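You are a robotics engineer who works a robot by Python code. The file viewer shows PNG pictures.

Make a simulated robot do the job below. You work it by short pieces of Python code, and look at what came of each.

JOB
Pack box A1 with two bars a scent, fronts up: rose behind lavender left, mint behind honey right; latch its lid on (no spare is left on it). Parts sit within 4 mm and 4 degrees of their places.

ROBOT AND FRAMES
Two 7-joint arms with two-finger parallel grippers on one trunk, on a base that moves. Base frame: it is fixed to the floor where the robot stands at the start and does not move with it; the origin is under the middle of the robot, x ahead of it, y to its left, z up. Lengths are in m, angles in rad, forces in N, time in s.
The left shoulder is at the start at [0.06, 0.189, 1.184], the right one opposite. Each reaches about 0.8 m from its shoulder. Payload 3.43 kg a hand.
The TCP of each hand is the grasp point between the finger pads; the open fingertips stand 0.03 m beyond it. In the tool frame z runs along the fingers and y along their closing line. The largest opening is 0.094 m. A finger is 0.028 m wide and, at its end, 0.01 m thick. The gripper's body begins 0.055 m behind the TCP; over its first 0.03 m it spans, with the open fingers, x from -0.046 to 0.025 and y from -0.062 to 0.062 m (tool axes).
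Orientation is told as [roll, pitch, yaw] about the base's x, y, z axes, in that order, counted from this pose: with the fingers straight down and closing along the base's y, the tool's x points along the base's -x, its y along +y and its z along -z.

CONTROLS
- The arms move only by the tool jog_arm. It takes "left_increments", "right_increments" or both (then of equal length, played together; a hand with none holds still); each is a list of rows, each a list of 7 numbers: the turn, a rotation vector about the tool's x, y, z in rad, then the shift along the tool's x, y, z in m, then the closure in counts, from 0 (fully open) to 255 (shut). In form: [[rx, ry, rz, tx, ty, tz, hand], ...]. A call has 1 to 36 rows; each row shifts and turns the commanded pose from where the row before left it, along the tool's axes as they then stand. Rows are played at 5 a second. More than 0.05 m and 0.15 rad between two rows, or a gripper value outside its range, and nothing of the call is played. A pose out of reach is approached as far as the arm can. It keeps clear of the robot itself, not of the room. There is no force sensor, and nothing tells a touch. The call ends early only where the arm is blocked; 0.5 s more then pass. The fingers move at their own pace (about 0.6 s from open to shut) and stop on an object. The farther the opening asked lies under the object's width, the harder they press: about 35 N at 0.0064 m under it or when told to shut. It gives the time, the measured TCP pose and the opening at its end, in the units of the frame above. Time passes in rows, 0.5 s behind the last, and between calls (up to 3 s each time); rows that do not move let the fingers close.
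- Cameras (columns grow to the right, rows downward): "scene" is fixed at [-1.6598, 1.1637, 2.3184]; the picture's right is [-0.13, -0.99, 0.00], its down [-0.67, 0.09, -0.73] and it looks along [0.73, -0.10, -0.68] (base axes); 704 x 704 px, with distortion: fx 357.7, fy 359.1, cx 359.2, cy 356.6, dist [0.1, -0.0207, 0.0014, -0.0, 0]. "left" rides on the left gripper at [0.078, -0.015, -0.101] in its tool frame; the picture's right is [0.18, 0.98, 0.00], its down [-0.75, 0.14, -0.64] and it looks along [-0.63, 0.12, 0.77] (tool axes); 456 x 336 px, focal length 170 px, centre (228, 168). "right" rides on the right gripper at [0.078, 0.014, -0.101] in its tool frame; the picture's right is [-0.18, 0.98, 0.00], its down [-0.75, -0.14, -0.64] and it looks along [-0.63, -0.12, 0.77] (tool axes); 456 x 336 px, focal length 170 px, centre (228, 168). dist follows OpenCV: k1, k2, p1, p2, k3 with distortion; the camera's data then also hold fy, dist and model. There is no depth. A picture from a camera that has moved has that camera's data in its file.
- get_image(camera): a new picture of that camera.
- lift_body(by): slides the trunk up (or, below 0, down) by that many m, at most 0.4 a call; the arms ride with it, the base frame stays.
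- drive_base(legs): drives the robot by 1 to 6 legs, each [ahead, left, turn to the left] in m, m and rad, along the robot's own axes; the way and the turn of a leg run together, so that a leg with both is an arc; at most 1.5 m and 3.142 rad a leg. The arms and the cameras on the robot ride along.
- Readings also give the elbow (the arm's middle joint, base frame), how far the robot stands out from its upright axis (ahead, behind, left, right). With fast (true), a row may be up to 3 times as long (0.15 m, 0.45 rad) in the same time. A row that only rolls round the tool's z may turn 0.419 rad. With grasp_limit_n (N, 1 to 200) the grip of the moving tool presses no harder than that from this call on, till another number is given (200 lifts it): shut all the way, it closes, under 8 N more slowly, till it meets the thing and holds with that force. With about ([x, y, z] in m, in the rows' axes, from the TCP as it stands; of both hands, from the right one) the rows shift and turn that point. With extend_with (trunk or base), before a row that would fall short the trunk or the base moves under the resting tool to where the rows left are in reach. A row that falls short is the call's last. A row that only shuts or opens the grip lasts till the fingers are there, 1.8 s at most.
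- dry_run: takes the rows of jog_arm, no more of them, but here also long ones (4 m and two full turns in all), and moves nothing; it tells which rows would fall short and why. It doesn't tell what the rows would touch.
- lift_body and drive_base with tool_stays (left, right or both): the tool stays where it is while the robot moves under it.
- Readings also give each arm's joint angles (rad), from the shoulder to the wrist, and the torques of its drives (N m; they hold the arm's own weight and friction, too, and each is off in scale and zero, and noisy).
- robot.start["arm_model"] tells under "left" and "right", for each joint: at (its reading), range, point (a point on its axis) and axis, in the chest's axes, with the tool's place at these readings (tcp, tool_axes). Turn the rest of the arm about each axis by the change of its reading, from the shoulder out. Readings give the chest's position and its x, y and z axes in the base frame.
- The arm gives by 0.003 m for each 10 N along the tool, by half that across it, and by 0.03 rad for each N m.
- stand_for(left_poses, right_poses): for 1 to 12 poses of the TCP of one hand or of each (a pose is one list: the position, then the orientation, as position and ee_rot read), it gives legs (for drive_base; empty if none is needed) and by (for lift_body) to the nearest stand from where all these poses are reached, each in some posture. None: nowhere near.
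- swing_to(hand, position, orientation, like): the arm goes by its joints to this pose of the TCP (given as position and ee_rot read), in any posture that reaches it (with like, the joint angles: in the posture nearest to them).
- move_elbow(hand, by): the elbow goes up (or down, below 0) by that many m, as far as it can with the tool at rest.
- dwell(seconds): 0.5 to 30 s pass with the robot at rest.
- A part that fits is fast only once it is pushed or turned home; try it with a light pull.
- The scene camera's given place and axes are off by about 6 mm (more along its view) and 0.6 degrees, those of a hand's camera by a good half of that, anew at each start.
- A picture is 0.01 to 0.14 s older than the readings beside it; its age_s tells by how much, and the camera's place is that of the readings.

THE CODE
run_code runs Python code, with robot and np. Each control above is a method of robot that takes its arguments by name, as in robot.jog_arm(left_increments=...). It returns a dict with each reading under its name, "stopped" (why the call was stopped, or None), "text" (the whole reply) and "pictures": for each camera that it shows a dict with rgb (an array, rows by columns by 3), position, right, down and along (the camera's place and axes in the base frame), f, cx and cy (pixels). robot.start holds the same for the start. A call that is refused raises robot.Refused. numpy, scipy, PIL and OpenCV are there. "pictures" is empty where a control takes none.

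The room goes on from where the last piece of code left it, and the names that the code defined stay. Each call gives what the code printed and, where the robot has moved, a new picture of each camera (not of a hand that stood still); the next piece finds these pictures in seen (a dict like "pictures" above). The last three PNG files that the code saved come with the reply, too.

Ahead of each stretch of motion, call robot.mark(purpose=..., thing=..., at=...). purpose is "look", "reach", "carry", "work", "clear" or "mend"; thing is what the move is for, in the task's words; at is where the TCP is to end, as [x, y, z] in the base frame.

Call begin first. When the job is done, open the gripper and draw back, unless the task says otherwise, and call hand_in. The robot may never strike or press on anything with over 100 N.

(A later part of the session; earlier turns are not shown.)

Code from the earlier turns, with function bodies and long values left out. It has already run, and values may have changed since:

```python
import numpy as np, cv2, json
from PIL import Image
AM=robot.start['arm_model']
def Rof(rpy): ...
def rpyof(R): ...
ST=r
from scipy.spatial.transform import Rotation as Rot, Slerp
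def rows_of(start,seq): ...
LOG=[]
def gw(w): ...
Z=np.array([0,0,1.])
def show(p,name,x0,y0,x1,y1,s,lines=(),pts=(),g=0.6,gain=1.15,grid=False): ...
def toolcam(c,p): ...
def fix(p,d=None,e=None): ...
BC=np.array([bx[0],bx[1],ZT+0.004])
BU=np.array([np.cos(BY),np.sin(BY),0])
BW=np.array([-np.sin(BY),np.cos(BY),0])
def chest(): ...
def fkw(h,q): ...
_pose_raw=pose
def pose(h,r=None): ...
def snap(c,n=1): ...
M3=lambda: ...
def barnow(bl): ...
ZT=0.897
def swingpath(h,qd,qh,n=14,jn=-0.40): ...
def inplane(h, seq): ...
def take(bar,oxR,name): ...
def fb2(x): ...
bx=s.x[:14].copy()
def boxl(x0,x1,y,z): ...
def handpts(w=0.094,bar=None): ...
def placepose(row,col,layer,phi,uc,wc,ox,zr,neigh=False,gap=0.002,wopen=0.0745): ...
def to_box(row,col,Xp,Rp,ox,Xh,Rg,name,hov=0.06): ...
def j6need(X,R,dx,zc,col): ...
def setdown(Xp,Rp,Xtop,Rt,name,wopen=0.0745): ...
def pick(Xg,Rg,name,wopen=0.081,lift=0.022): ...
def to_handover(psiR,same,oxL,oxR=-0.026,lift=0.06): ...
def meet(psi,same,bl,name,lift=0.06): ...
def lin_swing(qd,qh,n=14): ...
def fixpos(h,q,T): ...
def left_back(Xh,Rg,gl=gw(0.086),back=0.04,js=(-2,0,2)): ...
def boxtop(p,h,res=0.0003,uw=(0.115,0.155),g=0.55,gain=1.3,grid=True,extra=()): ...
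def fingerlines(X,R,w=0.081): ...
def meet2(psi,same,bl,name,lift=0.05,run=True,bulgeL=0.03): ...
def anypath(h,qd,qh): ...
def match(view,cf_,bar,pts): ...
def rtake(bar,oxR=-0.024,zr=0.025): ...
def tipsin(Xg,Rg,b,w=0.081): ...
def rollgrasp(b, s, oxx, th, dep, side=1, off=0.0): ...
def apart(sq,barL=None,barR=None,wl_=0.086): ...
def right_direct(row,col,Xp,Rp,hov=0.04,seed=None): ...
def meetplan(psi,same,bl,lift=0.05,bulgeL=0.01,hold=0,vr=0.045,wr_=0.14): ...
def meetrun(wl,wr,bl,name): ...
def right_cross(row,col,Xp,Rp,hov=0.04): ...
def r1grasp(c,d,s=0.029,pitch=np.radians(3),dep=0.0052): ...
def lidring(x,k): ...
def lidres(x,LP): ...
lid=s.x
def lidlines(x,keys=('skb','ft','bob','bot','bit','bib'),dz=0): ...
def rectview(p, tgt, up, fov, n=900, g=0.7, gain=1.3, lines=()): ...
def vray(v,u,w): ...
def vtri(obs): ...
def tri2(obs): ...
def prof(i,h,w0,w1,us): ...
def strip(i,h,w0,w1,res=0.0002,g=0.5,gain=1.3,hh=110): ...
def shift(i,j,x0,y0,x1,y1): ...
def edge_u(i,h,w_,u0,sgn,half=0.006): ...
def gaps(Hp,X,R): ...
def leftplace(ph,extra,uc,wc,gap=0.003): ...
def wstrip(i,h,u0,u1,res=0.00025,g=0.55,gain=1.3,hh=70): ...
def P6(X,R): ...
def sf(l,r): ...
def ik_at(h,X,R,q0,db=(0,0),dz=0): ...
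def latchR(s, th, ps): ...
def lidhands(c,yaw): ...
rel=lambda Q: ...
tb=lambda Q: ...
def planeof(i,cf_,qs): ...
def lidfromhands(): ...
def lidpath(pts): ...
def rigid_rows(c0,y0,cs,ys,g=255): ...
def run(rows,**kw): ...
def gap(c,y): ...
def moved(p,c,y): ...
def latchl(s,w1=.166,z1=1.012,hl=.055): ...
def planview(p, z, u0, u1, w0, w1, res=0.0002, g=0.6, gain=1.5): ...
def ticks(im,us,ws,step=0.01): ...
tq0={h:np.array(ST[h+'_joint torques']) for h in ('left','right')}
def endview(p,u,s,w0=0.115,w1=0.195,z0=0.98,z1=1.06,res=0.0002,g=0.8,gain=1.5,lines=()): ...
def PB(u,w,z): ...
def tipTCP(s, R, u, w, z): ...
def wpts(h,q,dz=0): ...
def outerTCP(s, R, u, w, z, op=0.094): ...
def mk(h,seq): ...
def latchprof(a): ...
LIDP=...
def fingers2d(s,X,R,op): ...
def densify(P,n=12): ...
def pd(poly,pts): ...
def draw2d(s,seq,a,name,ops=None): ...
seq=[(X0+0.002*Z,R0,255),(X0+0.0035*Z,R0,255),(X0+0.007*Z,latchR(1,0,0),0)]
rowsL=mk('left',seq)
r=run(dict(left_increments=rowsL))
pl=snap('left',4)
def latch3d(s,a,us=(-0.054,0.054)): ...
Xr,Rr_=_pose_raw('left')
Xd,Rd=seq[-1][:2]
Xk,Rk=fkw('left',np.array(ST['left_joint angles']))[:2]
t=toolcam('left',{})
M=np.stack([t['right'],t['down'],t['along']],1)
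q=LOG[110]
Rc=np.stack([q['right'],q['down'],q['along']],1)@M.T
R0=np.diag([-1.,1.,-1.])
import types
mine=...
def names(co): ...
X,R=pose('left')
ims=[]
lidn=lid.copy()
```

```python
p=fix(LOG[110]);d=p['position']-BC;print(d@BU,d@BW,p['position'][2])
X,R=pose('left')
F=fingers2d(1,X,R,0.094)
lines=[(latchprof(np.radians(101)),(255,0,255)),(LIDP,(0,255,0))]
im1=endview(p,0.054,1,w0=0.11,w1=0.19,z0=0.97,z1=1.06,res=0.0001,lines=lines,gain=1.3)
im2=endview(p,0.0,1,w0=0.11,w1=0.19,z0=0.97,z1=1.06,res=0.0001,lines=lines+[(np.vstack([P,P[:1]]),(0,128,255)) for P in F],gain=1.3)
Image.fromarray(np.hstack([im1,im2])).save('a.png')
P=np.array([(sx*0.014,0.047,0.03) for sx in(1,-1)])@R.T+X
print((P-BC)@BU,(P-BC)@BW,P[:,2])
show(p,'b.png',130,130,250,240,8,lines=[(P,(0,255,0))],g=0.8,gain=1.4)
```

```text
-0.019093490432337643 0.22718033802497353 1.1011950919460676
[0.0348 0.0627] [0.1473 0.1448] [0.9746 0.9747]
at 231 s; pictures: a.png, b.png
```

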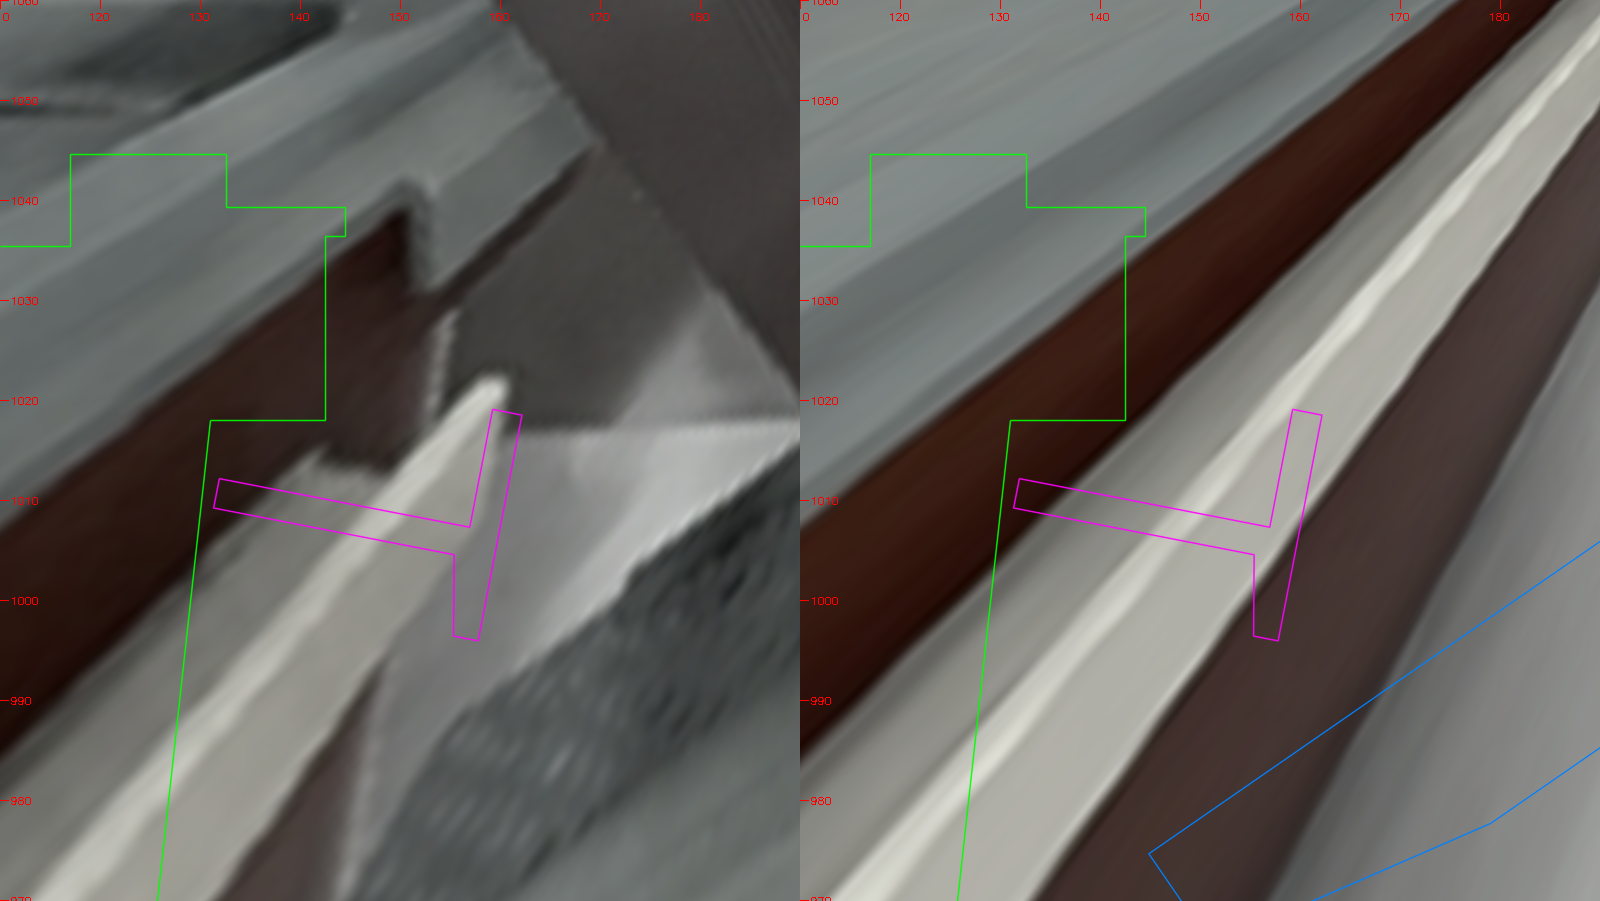

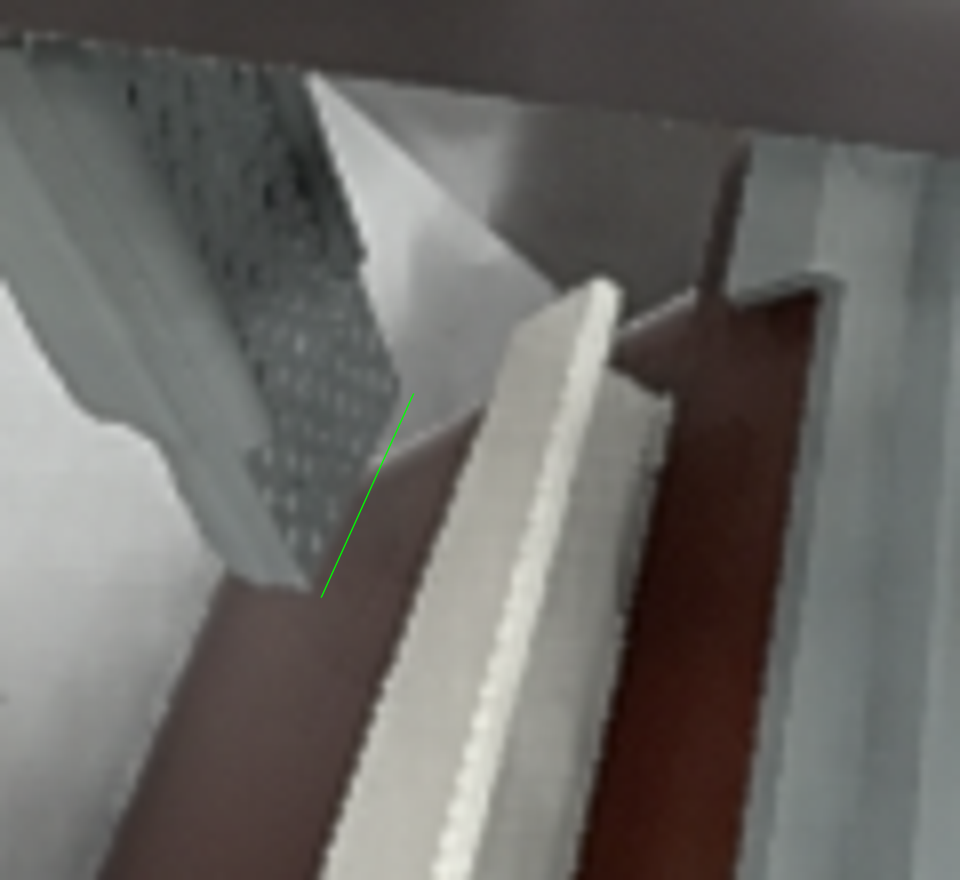

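```python
HG=np.array([0.1385,1.0195]);AOP=np.radians(105)
LP=np.array([(0.148,1.016),(0.148,1.0385),(0.153,1.0395),(0.153,1.0418),(0.1335,1.0418),(0.1335,1.039),(0.145,1.039),(0.145,1.016),(0.148,1.016)])
print(latchprof(AOP).round(4))
def nd(th): return np.array([-np.cos(th),np.sin(th)]),np.array([-np.sin(th),-np.cos(th)])
def scoopT(phi,th,ell,gap_=0):
    n_,d_=nd(th);Pp=latchprof(AOP-phi)[2:5];k_=np.argmin(Pp@n_)
    tab=latchprof(AOP-phi)[3]
    return tab+n_*((Pp[k_]-tab)@n_-gap_)+ell*d_
# phi, theta, ell, gap, opening, u
SC=[(0,55,0.025,0.012,0.082,0.042),(0,55,0.025,0.008,0.074,0.035),(0,55,0.024,0.005,0.074,0.031),(0,55,0.021,0.002,0.074,0.030),(4,54,0.018,0.0,0.074,0.030),(14,52,0.017,0,0.074,0.03),(26,49,0.016,0,0.074,0.03),(38,45,0.015,0,0.074,0.03),(50,40,0.014,0,0.074,0.03),(60,36,0.0135,0,0.074,0.03)]
SC2=[(70,32,0.013,0,0.068,0.03),(80,27,0.0125,0,0.061,0.03),(89,22,0.012,0,0.054,0.03),(97,17,0.0115,0,0.047,0.03),(103,13,0.011,0,0.041,0.03)]
def scoopseq(s,SC_,ps=0):
    sq=[];ops=[]
    for phi,th,ell,g_,op,u_ in SC_:
        T_=scoopT(np.radians(phi),np.radians(th),ell,g_);R_=latchR(s,np.radians(th),ps);sq.append((outerTCP(s,R_,u_,T_[0],T_[1],op),R_,gw(op)));ops.append(op)
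    return sq,ops
seq,ops=scoopseq(1,SC+SC2)
# spread the squaring of the hand over the first rows
for i_,fr in ((0,0.6),(1,0.2)):
    seq[i_]=(seq[i_][0],Rot.from_euler('z',-0.088*fr).as_matrix()@seq[i_][1],seq[i_][2])
q=np.array(ST['left_joint angles'])
for (X,R,g),op,sc in zip(seq,ops,SC+SC2):
    F=fingers2d(1,X,R,op);q,e=ik_at('left',X,R,q)
    print(sc[0],[round(pd(P,densify(latchprof(AOP-np.radians(sc[0])))),1) for P in F],[round(pd(P,densify(LIDP)),1) for P in F],q.round(2),round(e,4),g)
draw2d(1,seq,[AOP-np.radians(a) for a in (0,26,60,105)],'a.png',ops)
rowsL=mk('left',seq[:len(SC)]);print(np.round(rowsL,4))
print(robot.dry_run(left_increments=mk('left',seq))['text'])
print(gw(0.094),gw(0.074),gw(0.04),gw(0.0))
```

```text
[[0.1327 1.0112]
 [0.1544 1.0054]
 [0.1541 1.0003]
 [0.1563 0.9997]
 [0.1613 1.0186]
 [0.1586 1.0193]
 [0.1557 1.0082]
 [0.1334 1.0141]
 [0.1327 1.0112]]
0 [11.6, 44.6] [15.7, 7.3] [-0.33  1.53  0.06  1.23  1.66  0.89 -1.17] 0.0 33
0 [7.9, 40.9] [14.4, 4.5] [-0.34  1.5   0.09  1.28  1.75  0.88 -1.24] 0.0 55
0 [5.0, 44.1] [12.7, 7.2] [-0.35  1.47  0.1   1.31  1.79  0.88 -1.27] 0.0 55
0 [2.0, 47.1] [12.8, 11.4] [-0.35  1.45  0.11  1.33  1.8   0.88 -1.27] 0.0 55
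4 [0.0, 49.7] [15.7, 14.9] [-0.35  1.43  0.11  1.35  1.79  0.86 -1.27] 0.0 55
14 [-0.0, 51.5] [18.7, 15.7] [-0.35  1.4   0.11  1.38  1.78  0.83 -1.26] 0.0 55
26 [-0.0, 54.2] [20.0, 17.2] [-0.36  1.36  0.11  1.41  1.76  0.78 -1.23] 0.0 55
38 [-0.0, 54.9] [17.9, 19.3] [-0.38  1.33  0.09  1.44  1.72  0.7  -1.18] 0.0 55
50 [-0.0, 54.4] [15.9, 21.6] [-0.42  1.3   0.07  1.46  1.65  0.61 -1.08] 0.0 55
60 [-0.0, 54.3] [14.6, 22.2] [-0.44  1.28  0.04  1.48  1.57  0.54 -0.97] 0.0 55
70 [-0.0, 48.4] [13.8, 19.3] [-0.47  1.28  0.01  1.48  1.45  0.48 -0.83] 0.0 71
80 [-0.0, 41.4] [13.0, 15.6] [-0.5   1.29 -0.04  1.49  1.25  0.42 -0.6 ] 0.0 90
89 [0.0, 34.4] [11.8, 10.8] [-0.53  1.31 -0.09  1.47  0.97  0.38 -0.31] 0.0 109
97 [-0.0, 27.4] [10.4, 7.0] [-0.57  1.33 -0.12  1.45  0.67  0.39  0.02] 0.0 128
103 [-0.0, 21.4] [8.4, 4.0] [-0.59  1.34 -0.14  1.41  0.45  0.43  0.25] 0.0 144
[[-0.0072 -0.027  -0.0231  0.0064  0.0028  0.003  33.    ]
 [-0.     -0.0288 -0.0202  0.007  -0.0002  0.0003 55.    ]
 [ 0.     -0.0144 -0.0101  0.004  -0.003  -0.0009 55.    ]
 [ 0.      0.      0.      0.001  -0.003  -0.003  55.    ]
 [-0.0175  0.     -0.      0.     -0.0025 -0.0042 55.    ]
 [-0.0349 -0.     -0.     -0.     -0.0016 -0.0042 55.    ]
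 [-0.0524 -0.     -0.     -0.     -0.0029 -0.0041 55.    ]
 [-0.0698  0.      0.      0.     -0.004  -0.003  55.    ]
 [-0.0873  0.     -0.     -0.     -0.0049 -0.0019 55.    ]
 [-0.0698  0.      0.      0.     -0.0045 -0.001  55.    ]]
every row is in reach
1 55 147 255
at 231 s; pictures: scene, a.png
```

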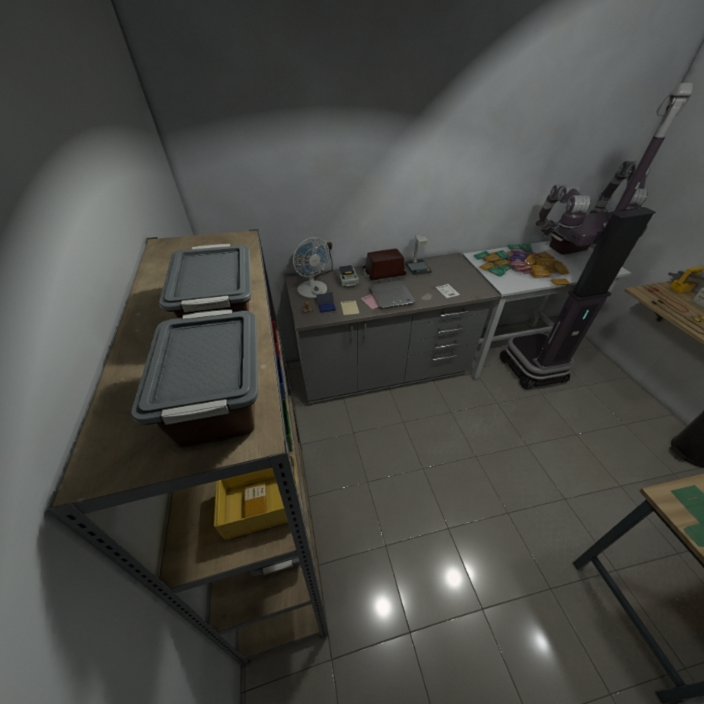

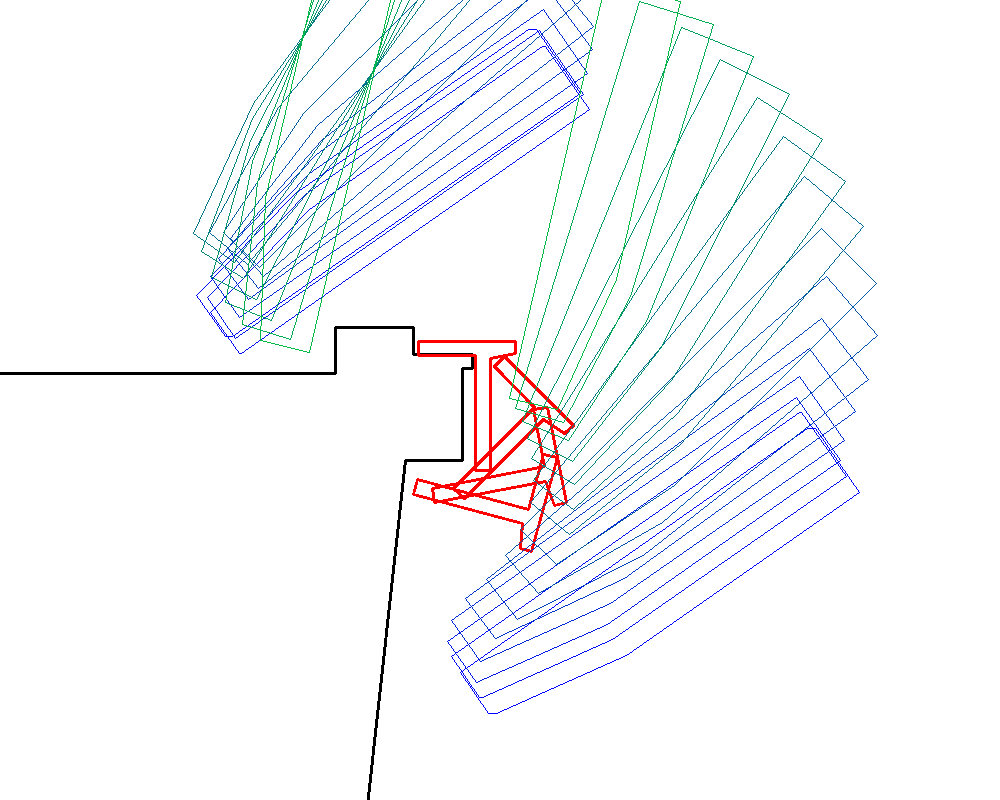

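```python
SC=[(0,55,0.025,0.012,0.087,0.042),(0,55,0.025,0.008,0.080,0.035),(0,55,0.024,0.005,0.080,0.031),(0,55,0.021,0.002,0.080,0.030),(4,54,0.018,0.0,0.080,0.030),(14,52,0.017,0,0.080,0.03),(26,49,0.016,0,0.080,0.03),(38,45,0.015,0,0.080,0.03),(50,40,0.014,0,0.080,0.03),(60,36,0.0135,0,0.080,0.03)]
seq,ops=scoopseq(1,SC)
for i_,fr in ((0,0.6),(1,0.2)):
    seq[i_]=(seq[i_][0],Rot.from_euler('z',-0.088*fr).as_matrix()@seq[i_][1],seq[i_][2])
assert np.allclose(R0,np.diag([-1,1,-1]))
tqL=np.array(ST['left_joint torques'])
robot.mark(purpose='work',thing='left latch',at=[float(v) for v in seq[-1][0]])
r=run(dict(left_increments=mk('left',seq)))
X,R=pose('left');print('err',(X-seq[-1][0]).round(4),Rot.from_matrix(R@seq[-1][1].T).as_rotvec().round(3))
for h in tq0: print(h,ST[h+'_joint angles'],ST[h+'_joint torques'],ST[h+'_position'],ST[h+'_ee_rot'],ST[h+'_gripper_width'])
pl=snap('left',4);pr=snap('right',3)
p=fix(pl);F=fingers2d(1,X,R,ST['left_gripper_width'])
lines=[(latchprof(AOP-np.radians(60)),(255,0,255)),(LIDP,(0,255,0))]
Image.fromarray(endview(p,0.056,1,w0=0.11,w1=0.19,z0=0.97,z1=1.06,res=0.0001,lines=lines,gain=1.3)).save('b.png')
show(p,'a.png',100,100,360,336,4,g=0.7,gain=1.3)
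```

```text
stopped None
err [-0.0012  0.004  -0.0011] [0.006 0.004 0.003]
left [-0.449, 1.274, 0.056, 1.468, 1.56, 0.534, -0.955] [-3.22, -19.93, -10.45, -4.82, 0.82, 1.32, 0.07] [0.8548, -0.7324, 1.0608] [-0.622, 0.003, 0.172] 0.081
right [0.478, 0.869, 0.637, 1.152, -0.012, 0.48, -0.531] [-1.01, -9.77, -8.61, -2.51, 0.16, 0.15, 0.04] [0.8711, -1.0044, 1.0678] [-0.005, 0.001, 0.171] 0.0142
snap left 112
snap right 113
at 234 s; pictures: scene, left, b.png, a.png
```

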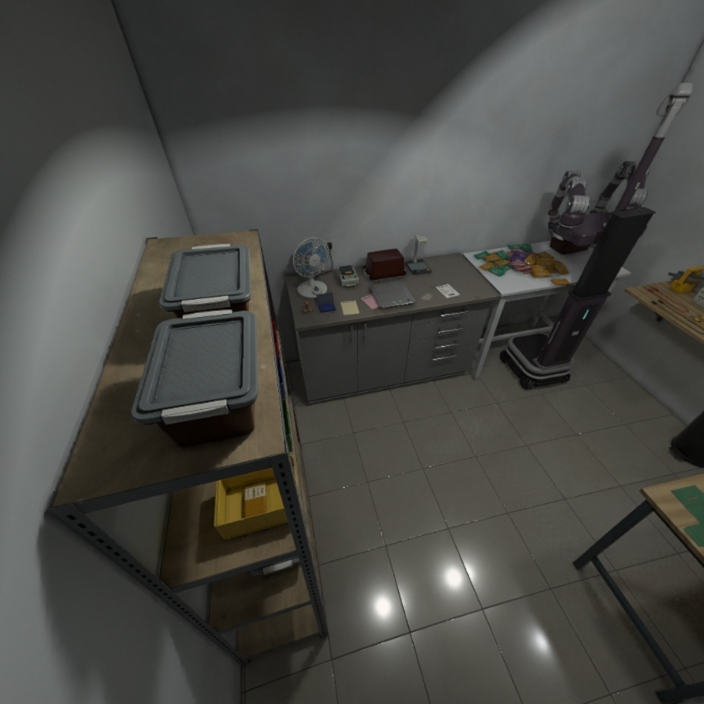

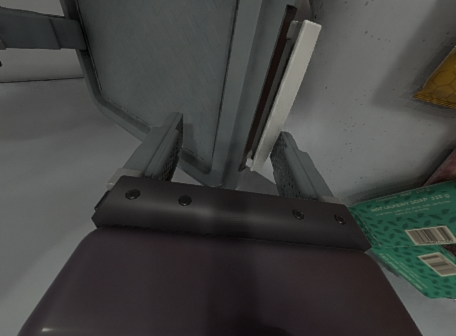

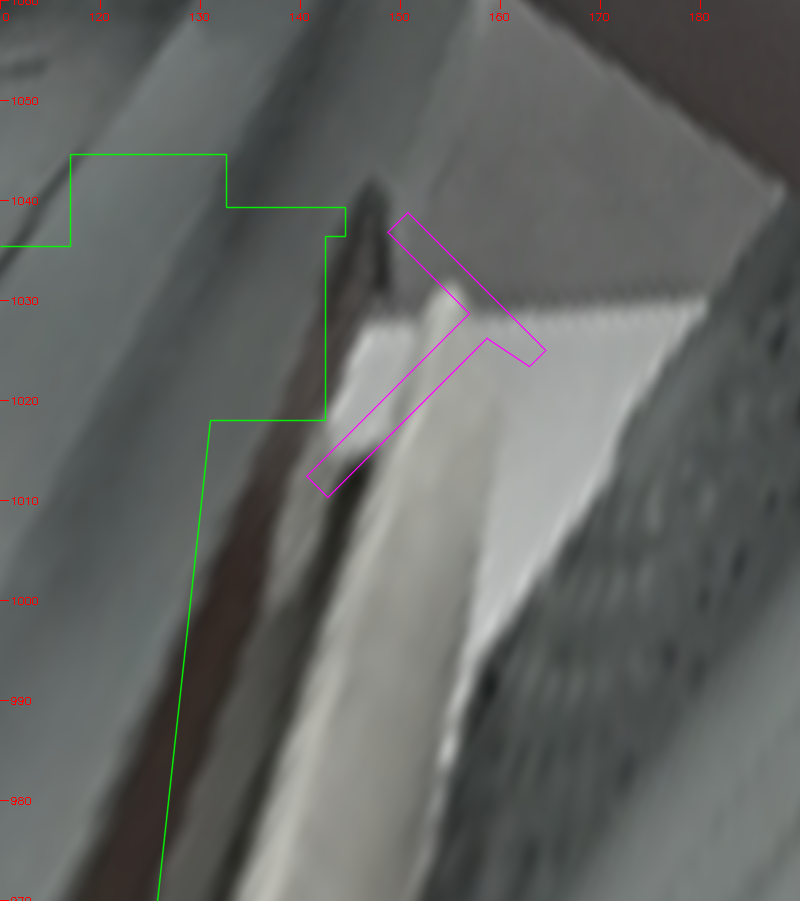

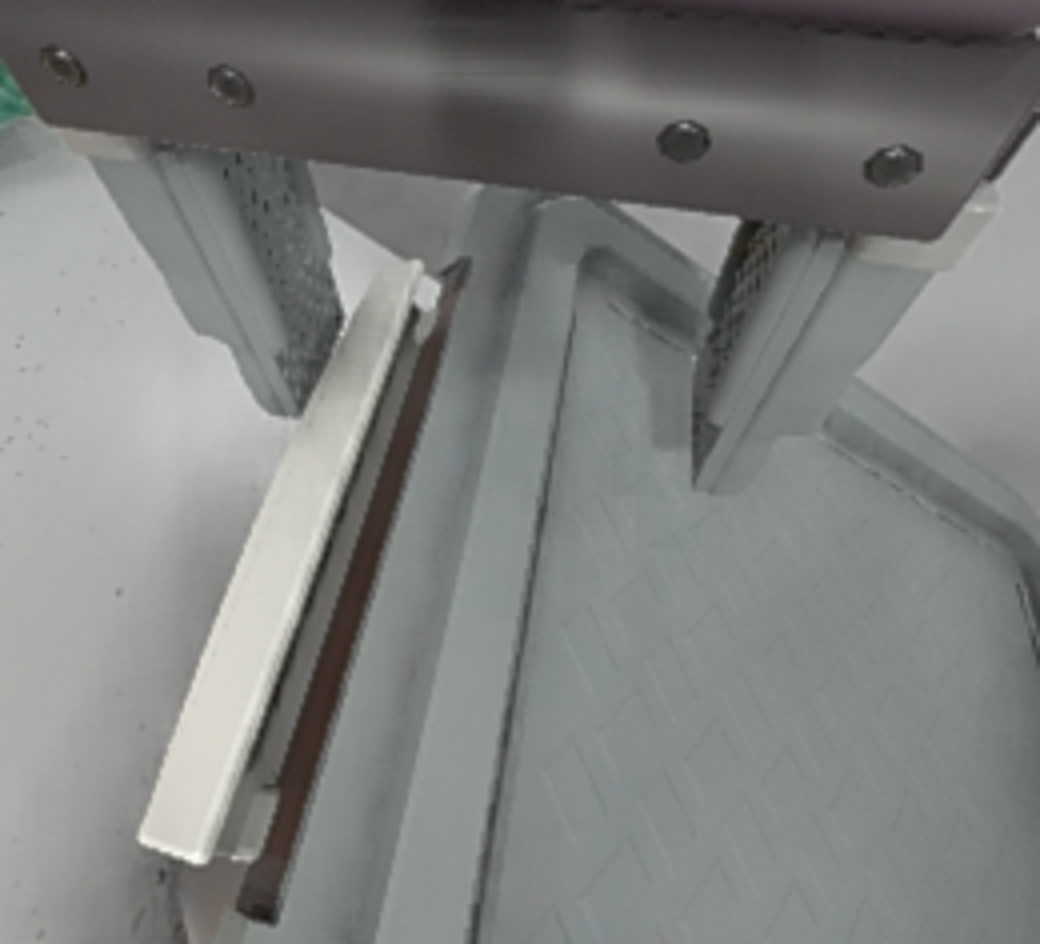

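```python
def jac(h,q):
    c_,A=chest();m=AM[h];R_=np.eye(3);t_=np.zeros(3);pts=[];axs=[]
    for a,p_,ax,qq in zip(m['at'],m['point'],m['axis'],q):
        p_=np.array(p_);ax=np.array(ax)/np.linalg.norm(ax)
        pts.append(A@(R_@p_+t_)+c_);axs.append(A@R_@ax)
        r_=Rot.from_rotvec(ax*(qq-a)).as_matrix();t_=R_@(p_-r_@p_)+t_;R_=R_@r_
    X_=A@(R_@np.array(m['tcp'])+t_)+c_;RR=A@R_@np.array(m['tool_axes']).T
    return np.array(pts),np.array(axs),X_,RR
def gravreg(h,q):
    pts,axs,X_,RR=jac(h,q)
    # point masses: (place, first joint that does not carry it)
    ms=[((pts[1]+pts[2])/2,2),((pts[2]+pts[3])/2,3),((pts[3]+pts[5])/2,5),(pts[5],5),(X_-0.11*RR[:,2]+0.01*RR[:,0],7)]
    return np.array([[ (axs[j]@np.cross(P_-pts[j],9.81*Z) if j<n_ else 0) for P_,n_ in ms] for j in range(7)])
S_=[([-1.152,1.119,-0.023,1.719,-0.002,0.33,1.133],[-0.15,-15.51,-6.74,-1.39,-0.26,0.43,-0.12]),
([-0.663,1.36,-0.154,1.157,-0.014,0.778,0.733],[-0.56,-18.82,-10.13,-4.37,0.19,0.12,-0.18]),
([-0.663,1.44,-0.15,1.07,-0.01,0.78,0.73],[-0.5,-18.56,-10.52,-4.79,0.07,0.14,0.03]),
([-0.319,1.553,0.03,1.185,1.592,0.909,-1.119],[-0.45,-17.83,-8.12,-2.65,0.42,0.67,0.0])]
Am=np.vstack([np.hstack([gravreg('left',q_),np.eye(7)]) for q_,_ in S_]);bm=np.concatenate([t_ for _,t_ in S_])
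reg=np.diag([0.05]*5+[0.7]*7);GP=np.linalg.lstsq(np.vstack([Am,reg]),np.r_[bm,reg@np.r_[1,1,1,0.5,1,np.zeros(7)]],rcond=None)[0]
print(GP.round(2));print((Am@GP-bm).reshape(-1,7).round(2))
def force(h,Pc,off=None):
    q_=np.array(ST[h+'_joint angles']);pts,axs,X_,RR=jac(h,q_)
    dt=np.array(ST[h+'_joint torques'])-gravreg(h,q_)@GP[:5]-(GP[5:] if off is None else off)
    J=np.cross(axs,Pc-pts);W_=np.array([1,1,1,1.5,2,2,2])[:,None]
    F_=np.linalg.lstsq(J*W_,dt*W_[:,0],rcond=None)[0]
    print('dtau',dt.round(2),'res',(J@F_-dt).round(2),'F by hand (u,w,z)',np.round([F_@BU,F_@BW,F_[2]],1));return F_
force('left',PB(0.02,0.165,1.017))
p=fix(LOG[112]);d=p['position']-BC;print(d@BU,d@BW,p['position'][2])
X,R=pose('left');P=np.array([(sx*0.014,ST['left_gripper_width']/2,0.03) for sx in(1,-1)])@R.T+X
print((P-BC)@BU,(P-BC)@BW,P[:,2])
ims=[]
for a in (35,45,55):
    ims.append(np.vstack([show(p,None,180,150,230,200,8,lines=latch3d(1,AOP-np.radians(a),(0.055,)),g=0.8,gain=1.3),show(p,None,125,290,175,336,8,lines=latch3d(1,AOP-np.radians(a),(-0.052,)),g=0.8,gain=1.3)]))
Image.fromarray(np.hstack(ims)).save('a.png')
ims=[]
for i in (111,113):
    for z in (1.012,1.0393):
        im,raw,us,ws=planview(fix(LOG[i]),z,-0.10,0.08,-0.18,-0.12);ims.append(ticks(im,us,ws))
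Image.fromarray(np.hstack(ims)).save('b.png')
```

```text
[ 4.02  1.67 -0.75  1.69  1.22 -0.36  0.03  0.03  0.81 -0.01  0.06 -0.08]
[[-0.22 -0.19 -0.78 -0.72  0.28 -0.32  0.04]
 [ 0.19 -0.03  0.18 -0.07 -0.15  0.03  0.1 ]
 [ 0.13 -0.47  0.51  0.34 -0.03  0.01 -0.11]
 [ 0.08  0.69  0.08  0.05 -0.09  0.26  0.02]]
dtau [-2.85 -3.18 -2.4  -2.34  0.62  0.66  0.08] res [ 0.74  0.53 -0.24 -0.08  0.01  0.43 -0.09] F by hand (u,w,z) [ 1.6 -7.   1.5]
-0.04404088822873877 0.19296392495087117 1.1543655852282804
[0.0154 0.0434] [0.161  0.1611] [1.013  1.0129]
at 234 s; pictures: a.png, b.png
```

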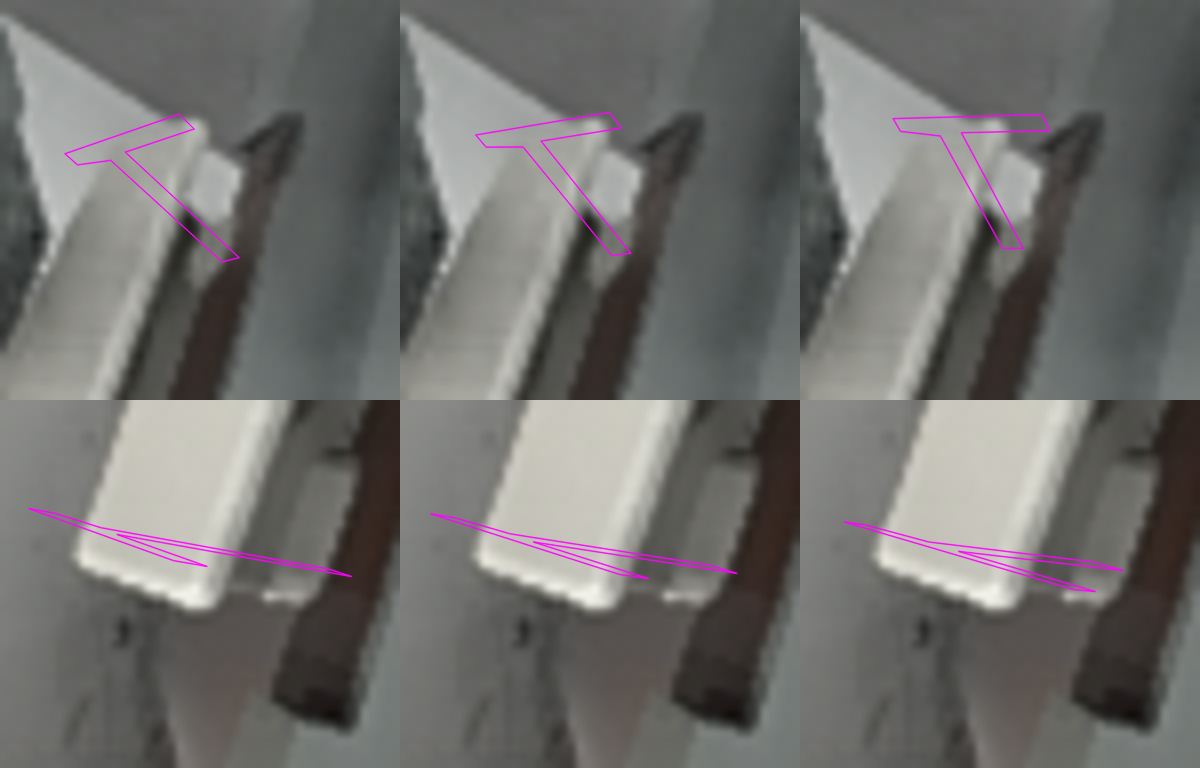

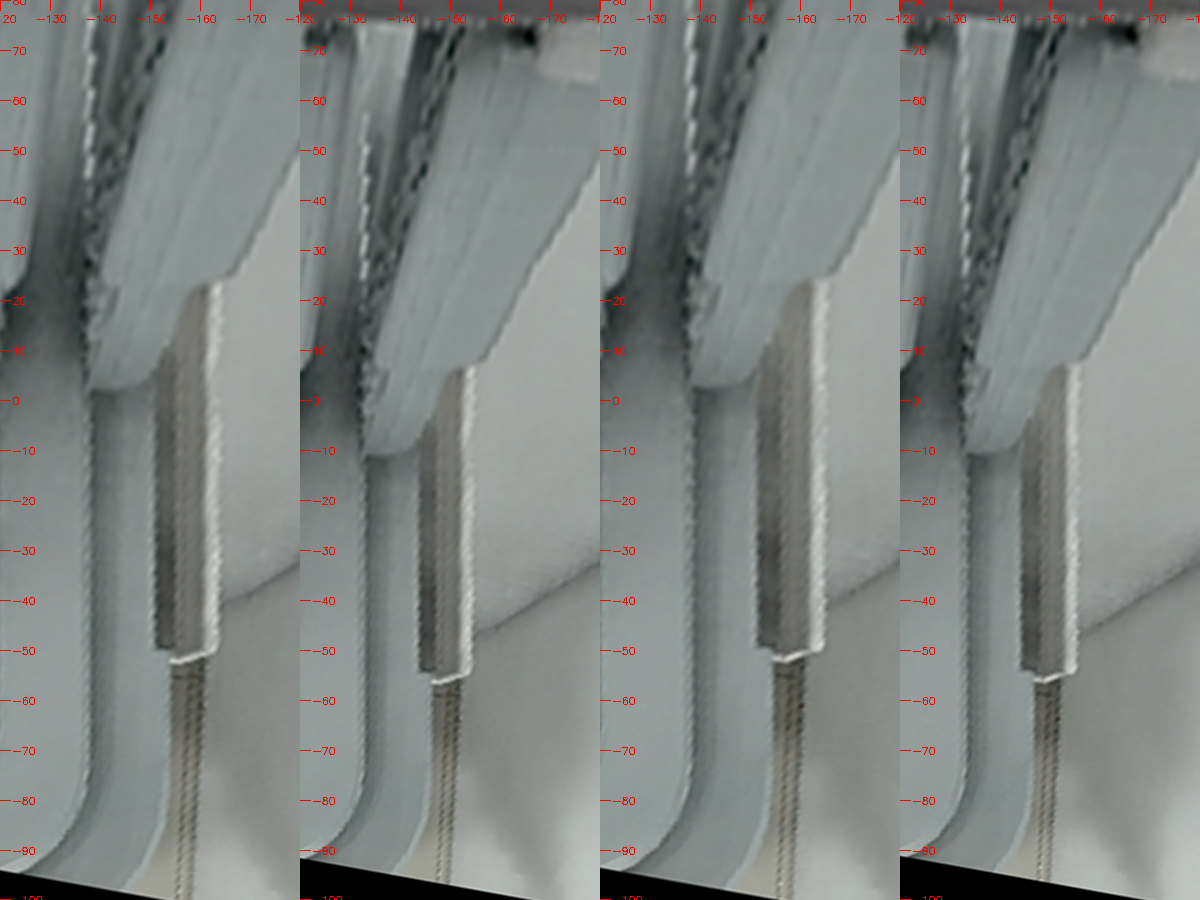

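```python
SC2=[(55,36,0.005,-0.002,0.080,0.03),(68,34,0.0055,-0.002,0.080,0.03),(80,30,0.0065,-0.002,0.073,0.03),(90,25,0.008,-0.0015,0.065,0.03),(97,20,0.009,-0.001,0.057,0.03),(102,15,0.0095,-0.001,0.050,0.03),(105,12,0.010,-0.001,0.045,0.03)]
seq,ops=scoopseq(1,SC2)
Xc,Rc_=scoopseq(1,SC[-1:])[0][0][:2]   # the pose last commanded
def mk2(X_,R_,seq_):
    rows=[]
    for X,R,g in seq_:
        rows.append([float(v) for v in (*Rot.from_matrix(R_.T@R).as_rotvec(),*(R_.T@(X-X_)),g)]);X_,R_=X,R
    return rows
for (X,R,g),op,sc in zip(seq,ops,SC2):
    F=fingers2d(1,X,R,op);T_=scoopT(np.radians(sc[0]),np.radians(sc[1]),sc[2],sc[3])
    print(sc[0],T_.round(4),[round(pd(P,densify(LIDP)),1) for P in F],g)
# how did earlier calls treat a loaded start? (lid press: 3.3 mm short, then the next call ended 4.4 mm low)
gs=[gw(0.080)]+[g for _,_,g in seq]
seqd=[(X,R,gs[i]) for i,(X,R,g) in enumerate(seq)]+[(seq[-1][0],seq[-1][1],gs[-1])]
rowsL=mk2(Xc,Rc_,seqd);print(np.round(rowsL,4))
print(robot.dry_run(left_increments=rowsL)['text'])
```

```text
55 [0.1603 1.0199] [17.8, 30.9] 39
68 [0.1588 1.0251] [16.3, 34.6] 39
80 [0.1563 1.0289] [13.8, 30.1] 58
90 [0.1539 1.0305] [11.0, 22.6] 79
97 [0.1524 1.0313] [9.2, 15.7] 101
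102 [0.1512 1.032 ] [7.6, 10.1] 120
105 [0.1504 1.0321] [6.7, 6.1] 133
[[  0.       0.       0.      -0.      -0.0003  -0.0069  39.    ]
 [ -0.0349  -0.      -0.      -0.      -0.0054  -0.0019  39.    ]
 [ -0.0698   0.       0.       0.      -0.0027   0.0009  39.    ]
 [ -0.0873   0.      -0.      -0.      -0.0014   0.0027  58.    ]
 [ -0.0873  -0.       0.       0.      -0.0002   0.0025  79.    ]
 [ -0.0873   0.      -0.       0.      -0.0004   0.0021 101.    ]
 [ -0.0524  -0.       0.      -0.       0.0002   0.0013 120.    ]
 [  0.       0.       0.       0.       0.       0.     133.    ]]
every row is in reach
at 234 s; pictures: scene
```

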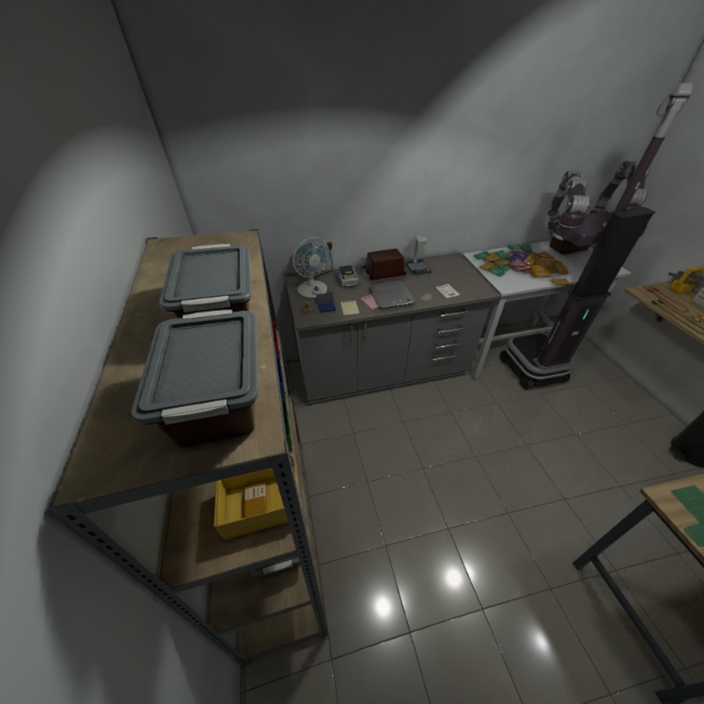

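```python
robot.mark(purpose='work',thing='left latch',at=[float(v) for v in seq[-1][0]])
r=run(dict(left_increments=rowsL))
CMD={'left':(seq[-1][0],seq[-1][1])}
X,R=pose('left');print('err',(X-seq[-1][0]).round(4),Rot.from_matrix(R@seq[-1][1].T).as_rotvec().round(3))
for h in tq0: print(h,ST[h+'_joint angles'],ST[h+'_joint torques'],ST[h+'_position'],ST[h+'_ee_rot'],ST[h+'_gripper_width'])
force('left',PB(0.02,0.153,1.04))
pl=snap('left',4);pr=snap('right',3)
p=fix(pl)
show(p,'a.png',100,100,360,336,4,g=0.7,gain=1.3)
ims=[]
for z in (1.0446,1.0418,1.039):
    im,raw,us,ws=planview(p,z,-0.06,0.10,0.10,0.18,g=0.8,gain=1.4);ims.append(ticks(im,us,ws))
Image.fromarray(np.hstack(ims)).save('b.png')
```

```text
stopped None
err [-0.0019  0.0009 -0.0007] [ 0.003  0.007 -0.   ]
left [-0.602, 1.354, -0.152, 1.389, 0.387, 0.454, 0.325] [-1.7, -19.06, -10.69, -5.15, 0.45, -0.14, 0.11] [0.8553, -0.7426, 1.0654] [-0.205, 0.006, 0.169] 0.0455
right [0.476, 0.869, 0.637, 1.152, -0.016, 0.476, -0.525] [-1.41, -9.6, -7.8, -1.75, 0.32, 0.12, -0.01] [0.8723, -1.0052, 1.0687] [-0.008, -0.001, 0.171] 0.0142
dtau [-1.34 -1.17 -1.69 -1.66  0.32 -0.24  0.17] res [-0.06 -0.31  0.21  0.21  0.09 -0.19 -0.14] F by hand (u,w,z) [ 0.6 -4.2  0.7]
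snap left 114
snap right 115
at 236 s; pictures: scene, left, a.png, b.png
```

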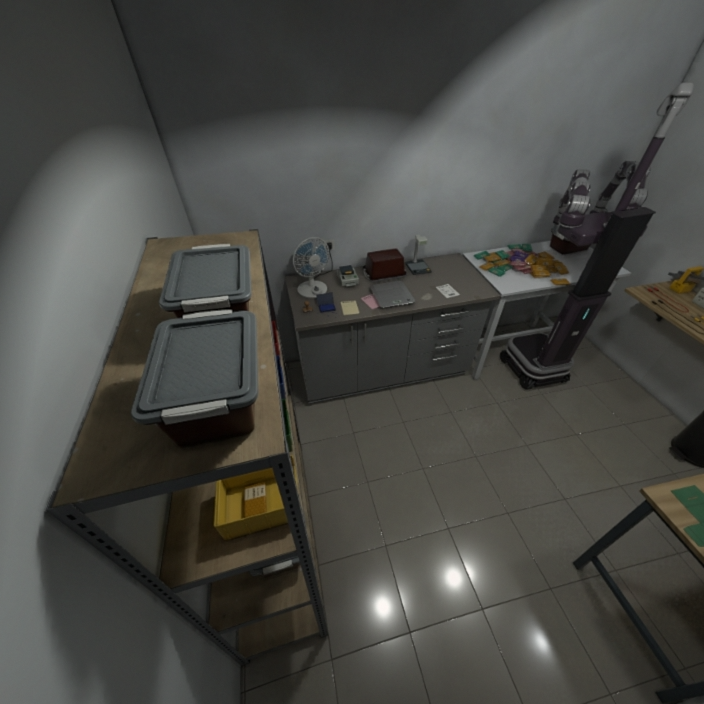

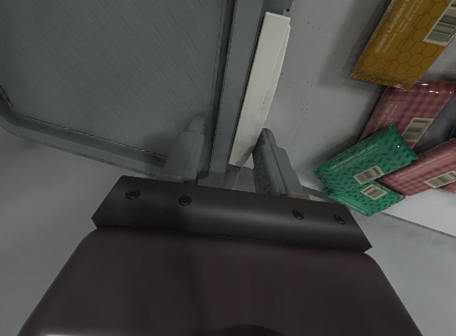

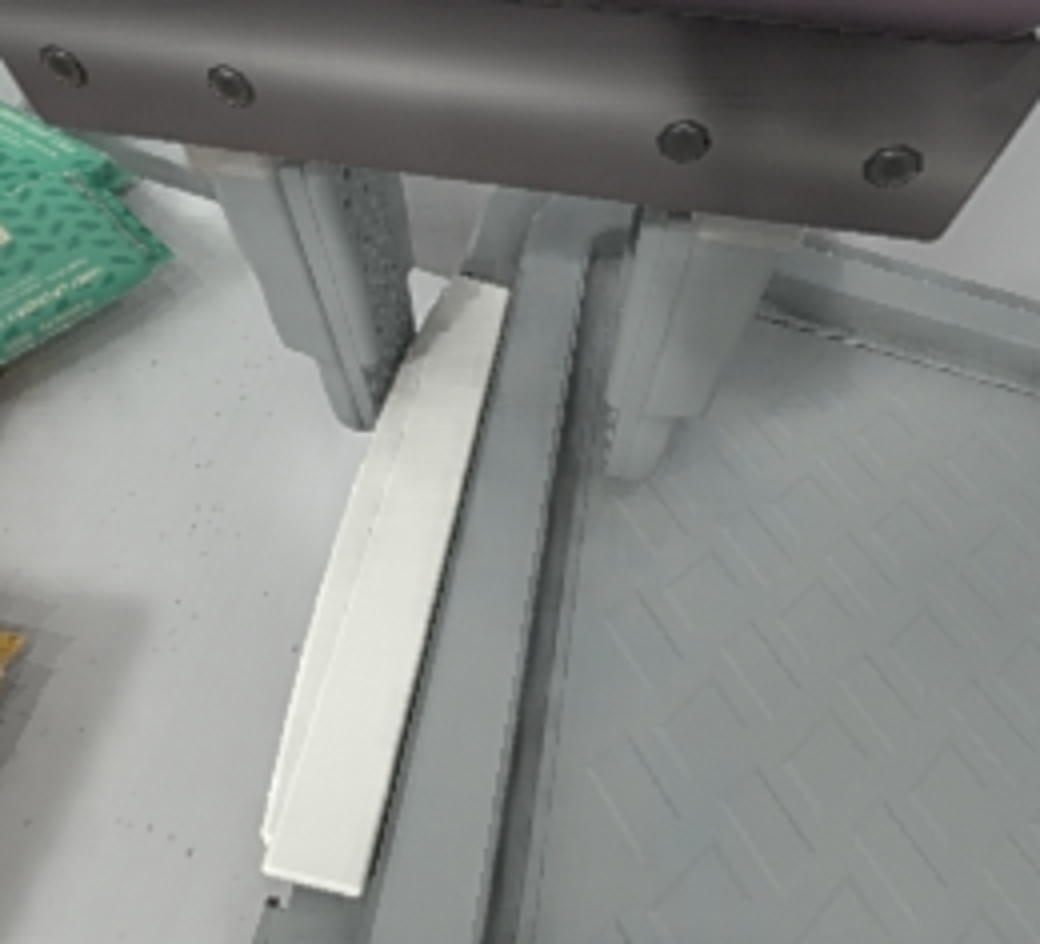

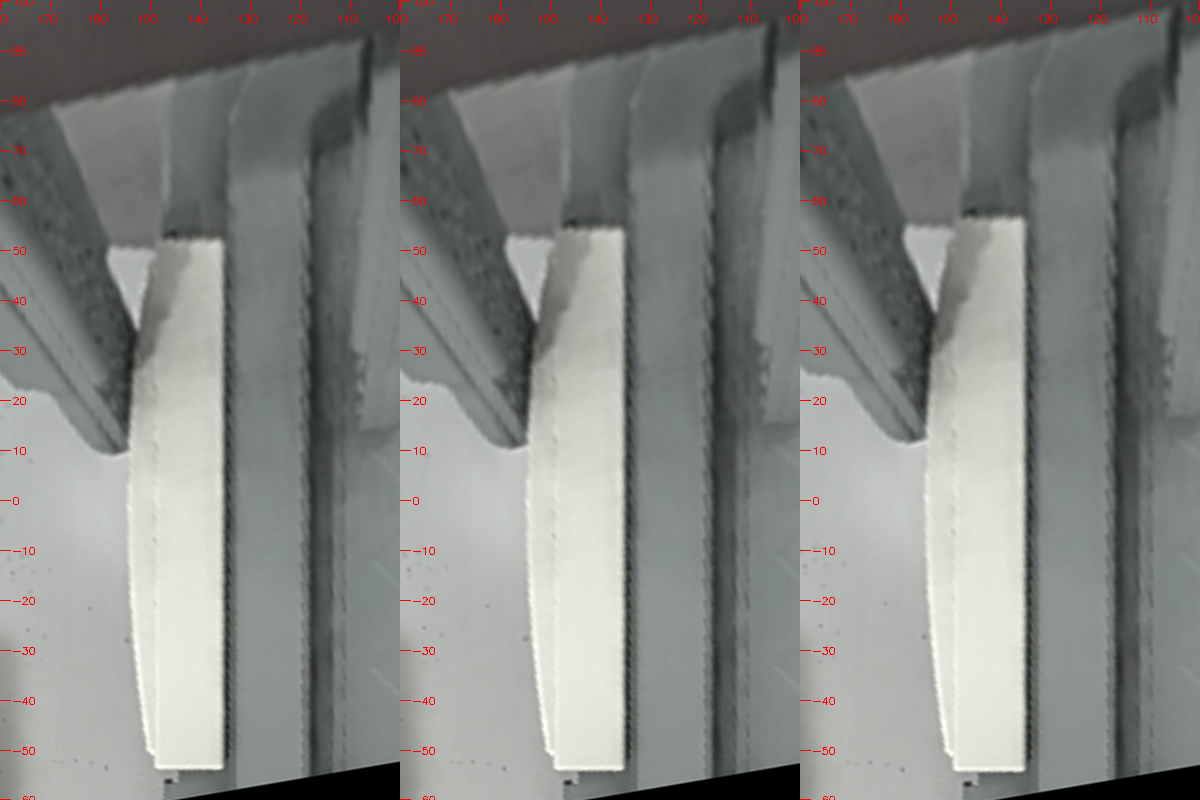

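```python
th_=np.radians(12);n_,d_=nd(th_);R_=latchR(1,th_,0)
T_=np.array([0.1535,1.0405])+0.010*d_
Xp=outerTCP(1,R_,0.03,T_[0],T_[1],0.035)
Xc,Rc_=CMD['left'];print(((Xp-Xc)@R_).round(4))
seq=[((Xc+Xp)/2,R_,gw(0.045)),(Xp,R_,gw(0.040)),(Xp,R_,255),(Xp,R_,255)]
robot.mark(purpose='work',thing='left latch',at=[float(v) for v in Xp])
r=run(dict(left_increments=mk2(Xc,Rc_,seq)))
CMD['left']=(Xp,R_)
X,R=pose('left');print('err',(X-Xp).round(4),Rot.from_matrix(R@R_.T).as_rotvec().round(3))
for h in tq0: print(h,ST[h+'_joint angles'],ST[h+'_joint torques'],ST[h+'_position'],ST[h+'_ee_rot'],ST[h+'_gripper_width'])
force('left',PB(0.03,0.135,1.04))
pl=snap('left',4);pr=snap('right',3)
p=fix(pl)
show(p,'a.png',100,100,360,336,4,g=0.7,gain=1.3)
ims=[]
for pp in (LOG[114],pl):
    im,raw,us,ws=planview(fix(pp),1.043,-0.06,0.10,0.10,0.18,g=0.8,gain=1.4);ims.append(ticks(im,us,ws))
im,raw,us,ws=planview(fix(pr),1.012,-0.10,0.06,-0.18,-0.10);ims.append(ticks(im,us,ws))
Image.fromarray(np.hstack([i_[:800] for i_ in ims])).save('b.png')
```

```text
[-0.      0.0063  0.0012]
stopped None
err [ 0.0007 -0.0001  0.0007] [-0.008 -0.    -0.003]
left [-0.592, 1.342, -0.141, 1.41, 0.422, 0.431, 0.271] [-0.37, -15.9, -8.14, -2.14, -0.12, 0.2, 0.28] [0.8569, -0.7378, 1.0644] [-0.217, 0.001, 0.166] 0.0358
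right [0.478, 0.867, 0.639, 1.154, -0.003, 0.476, -0.541] [0.04, -9.9, -8.26, -2.16, -0.09, -0.05, 0.05] [0.8725, -1.0047, 1.069] [-0.001, -0.001, 0.173] 0.0142
dtau [-0.01  1.87  0.76  1.25 -0.24  0.1   0.34] res [ 0.17 -0.17  0.59 -0.27  0.12  0.14 -0.34] F by hand (u,w,z) [-0.6  1.  -2.5]
snap left 116
snap right 117
at 243 s; pictures: scene, left, a.png, b.png
```

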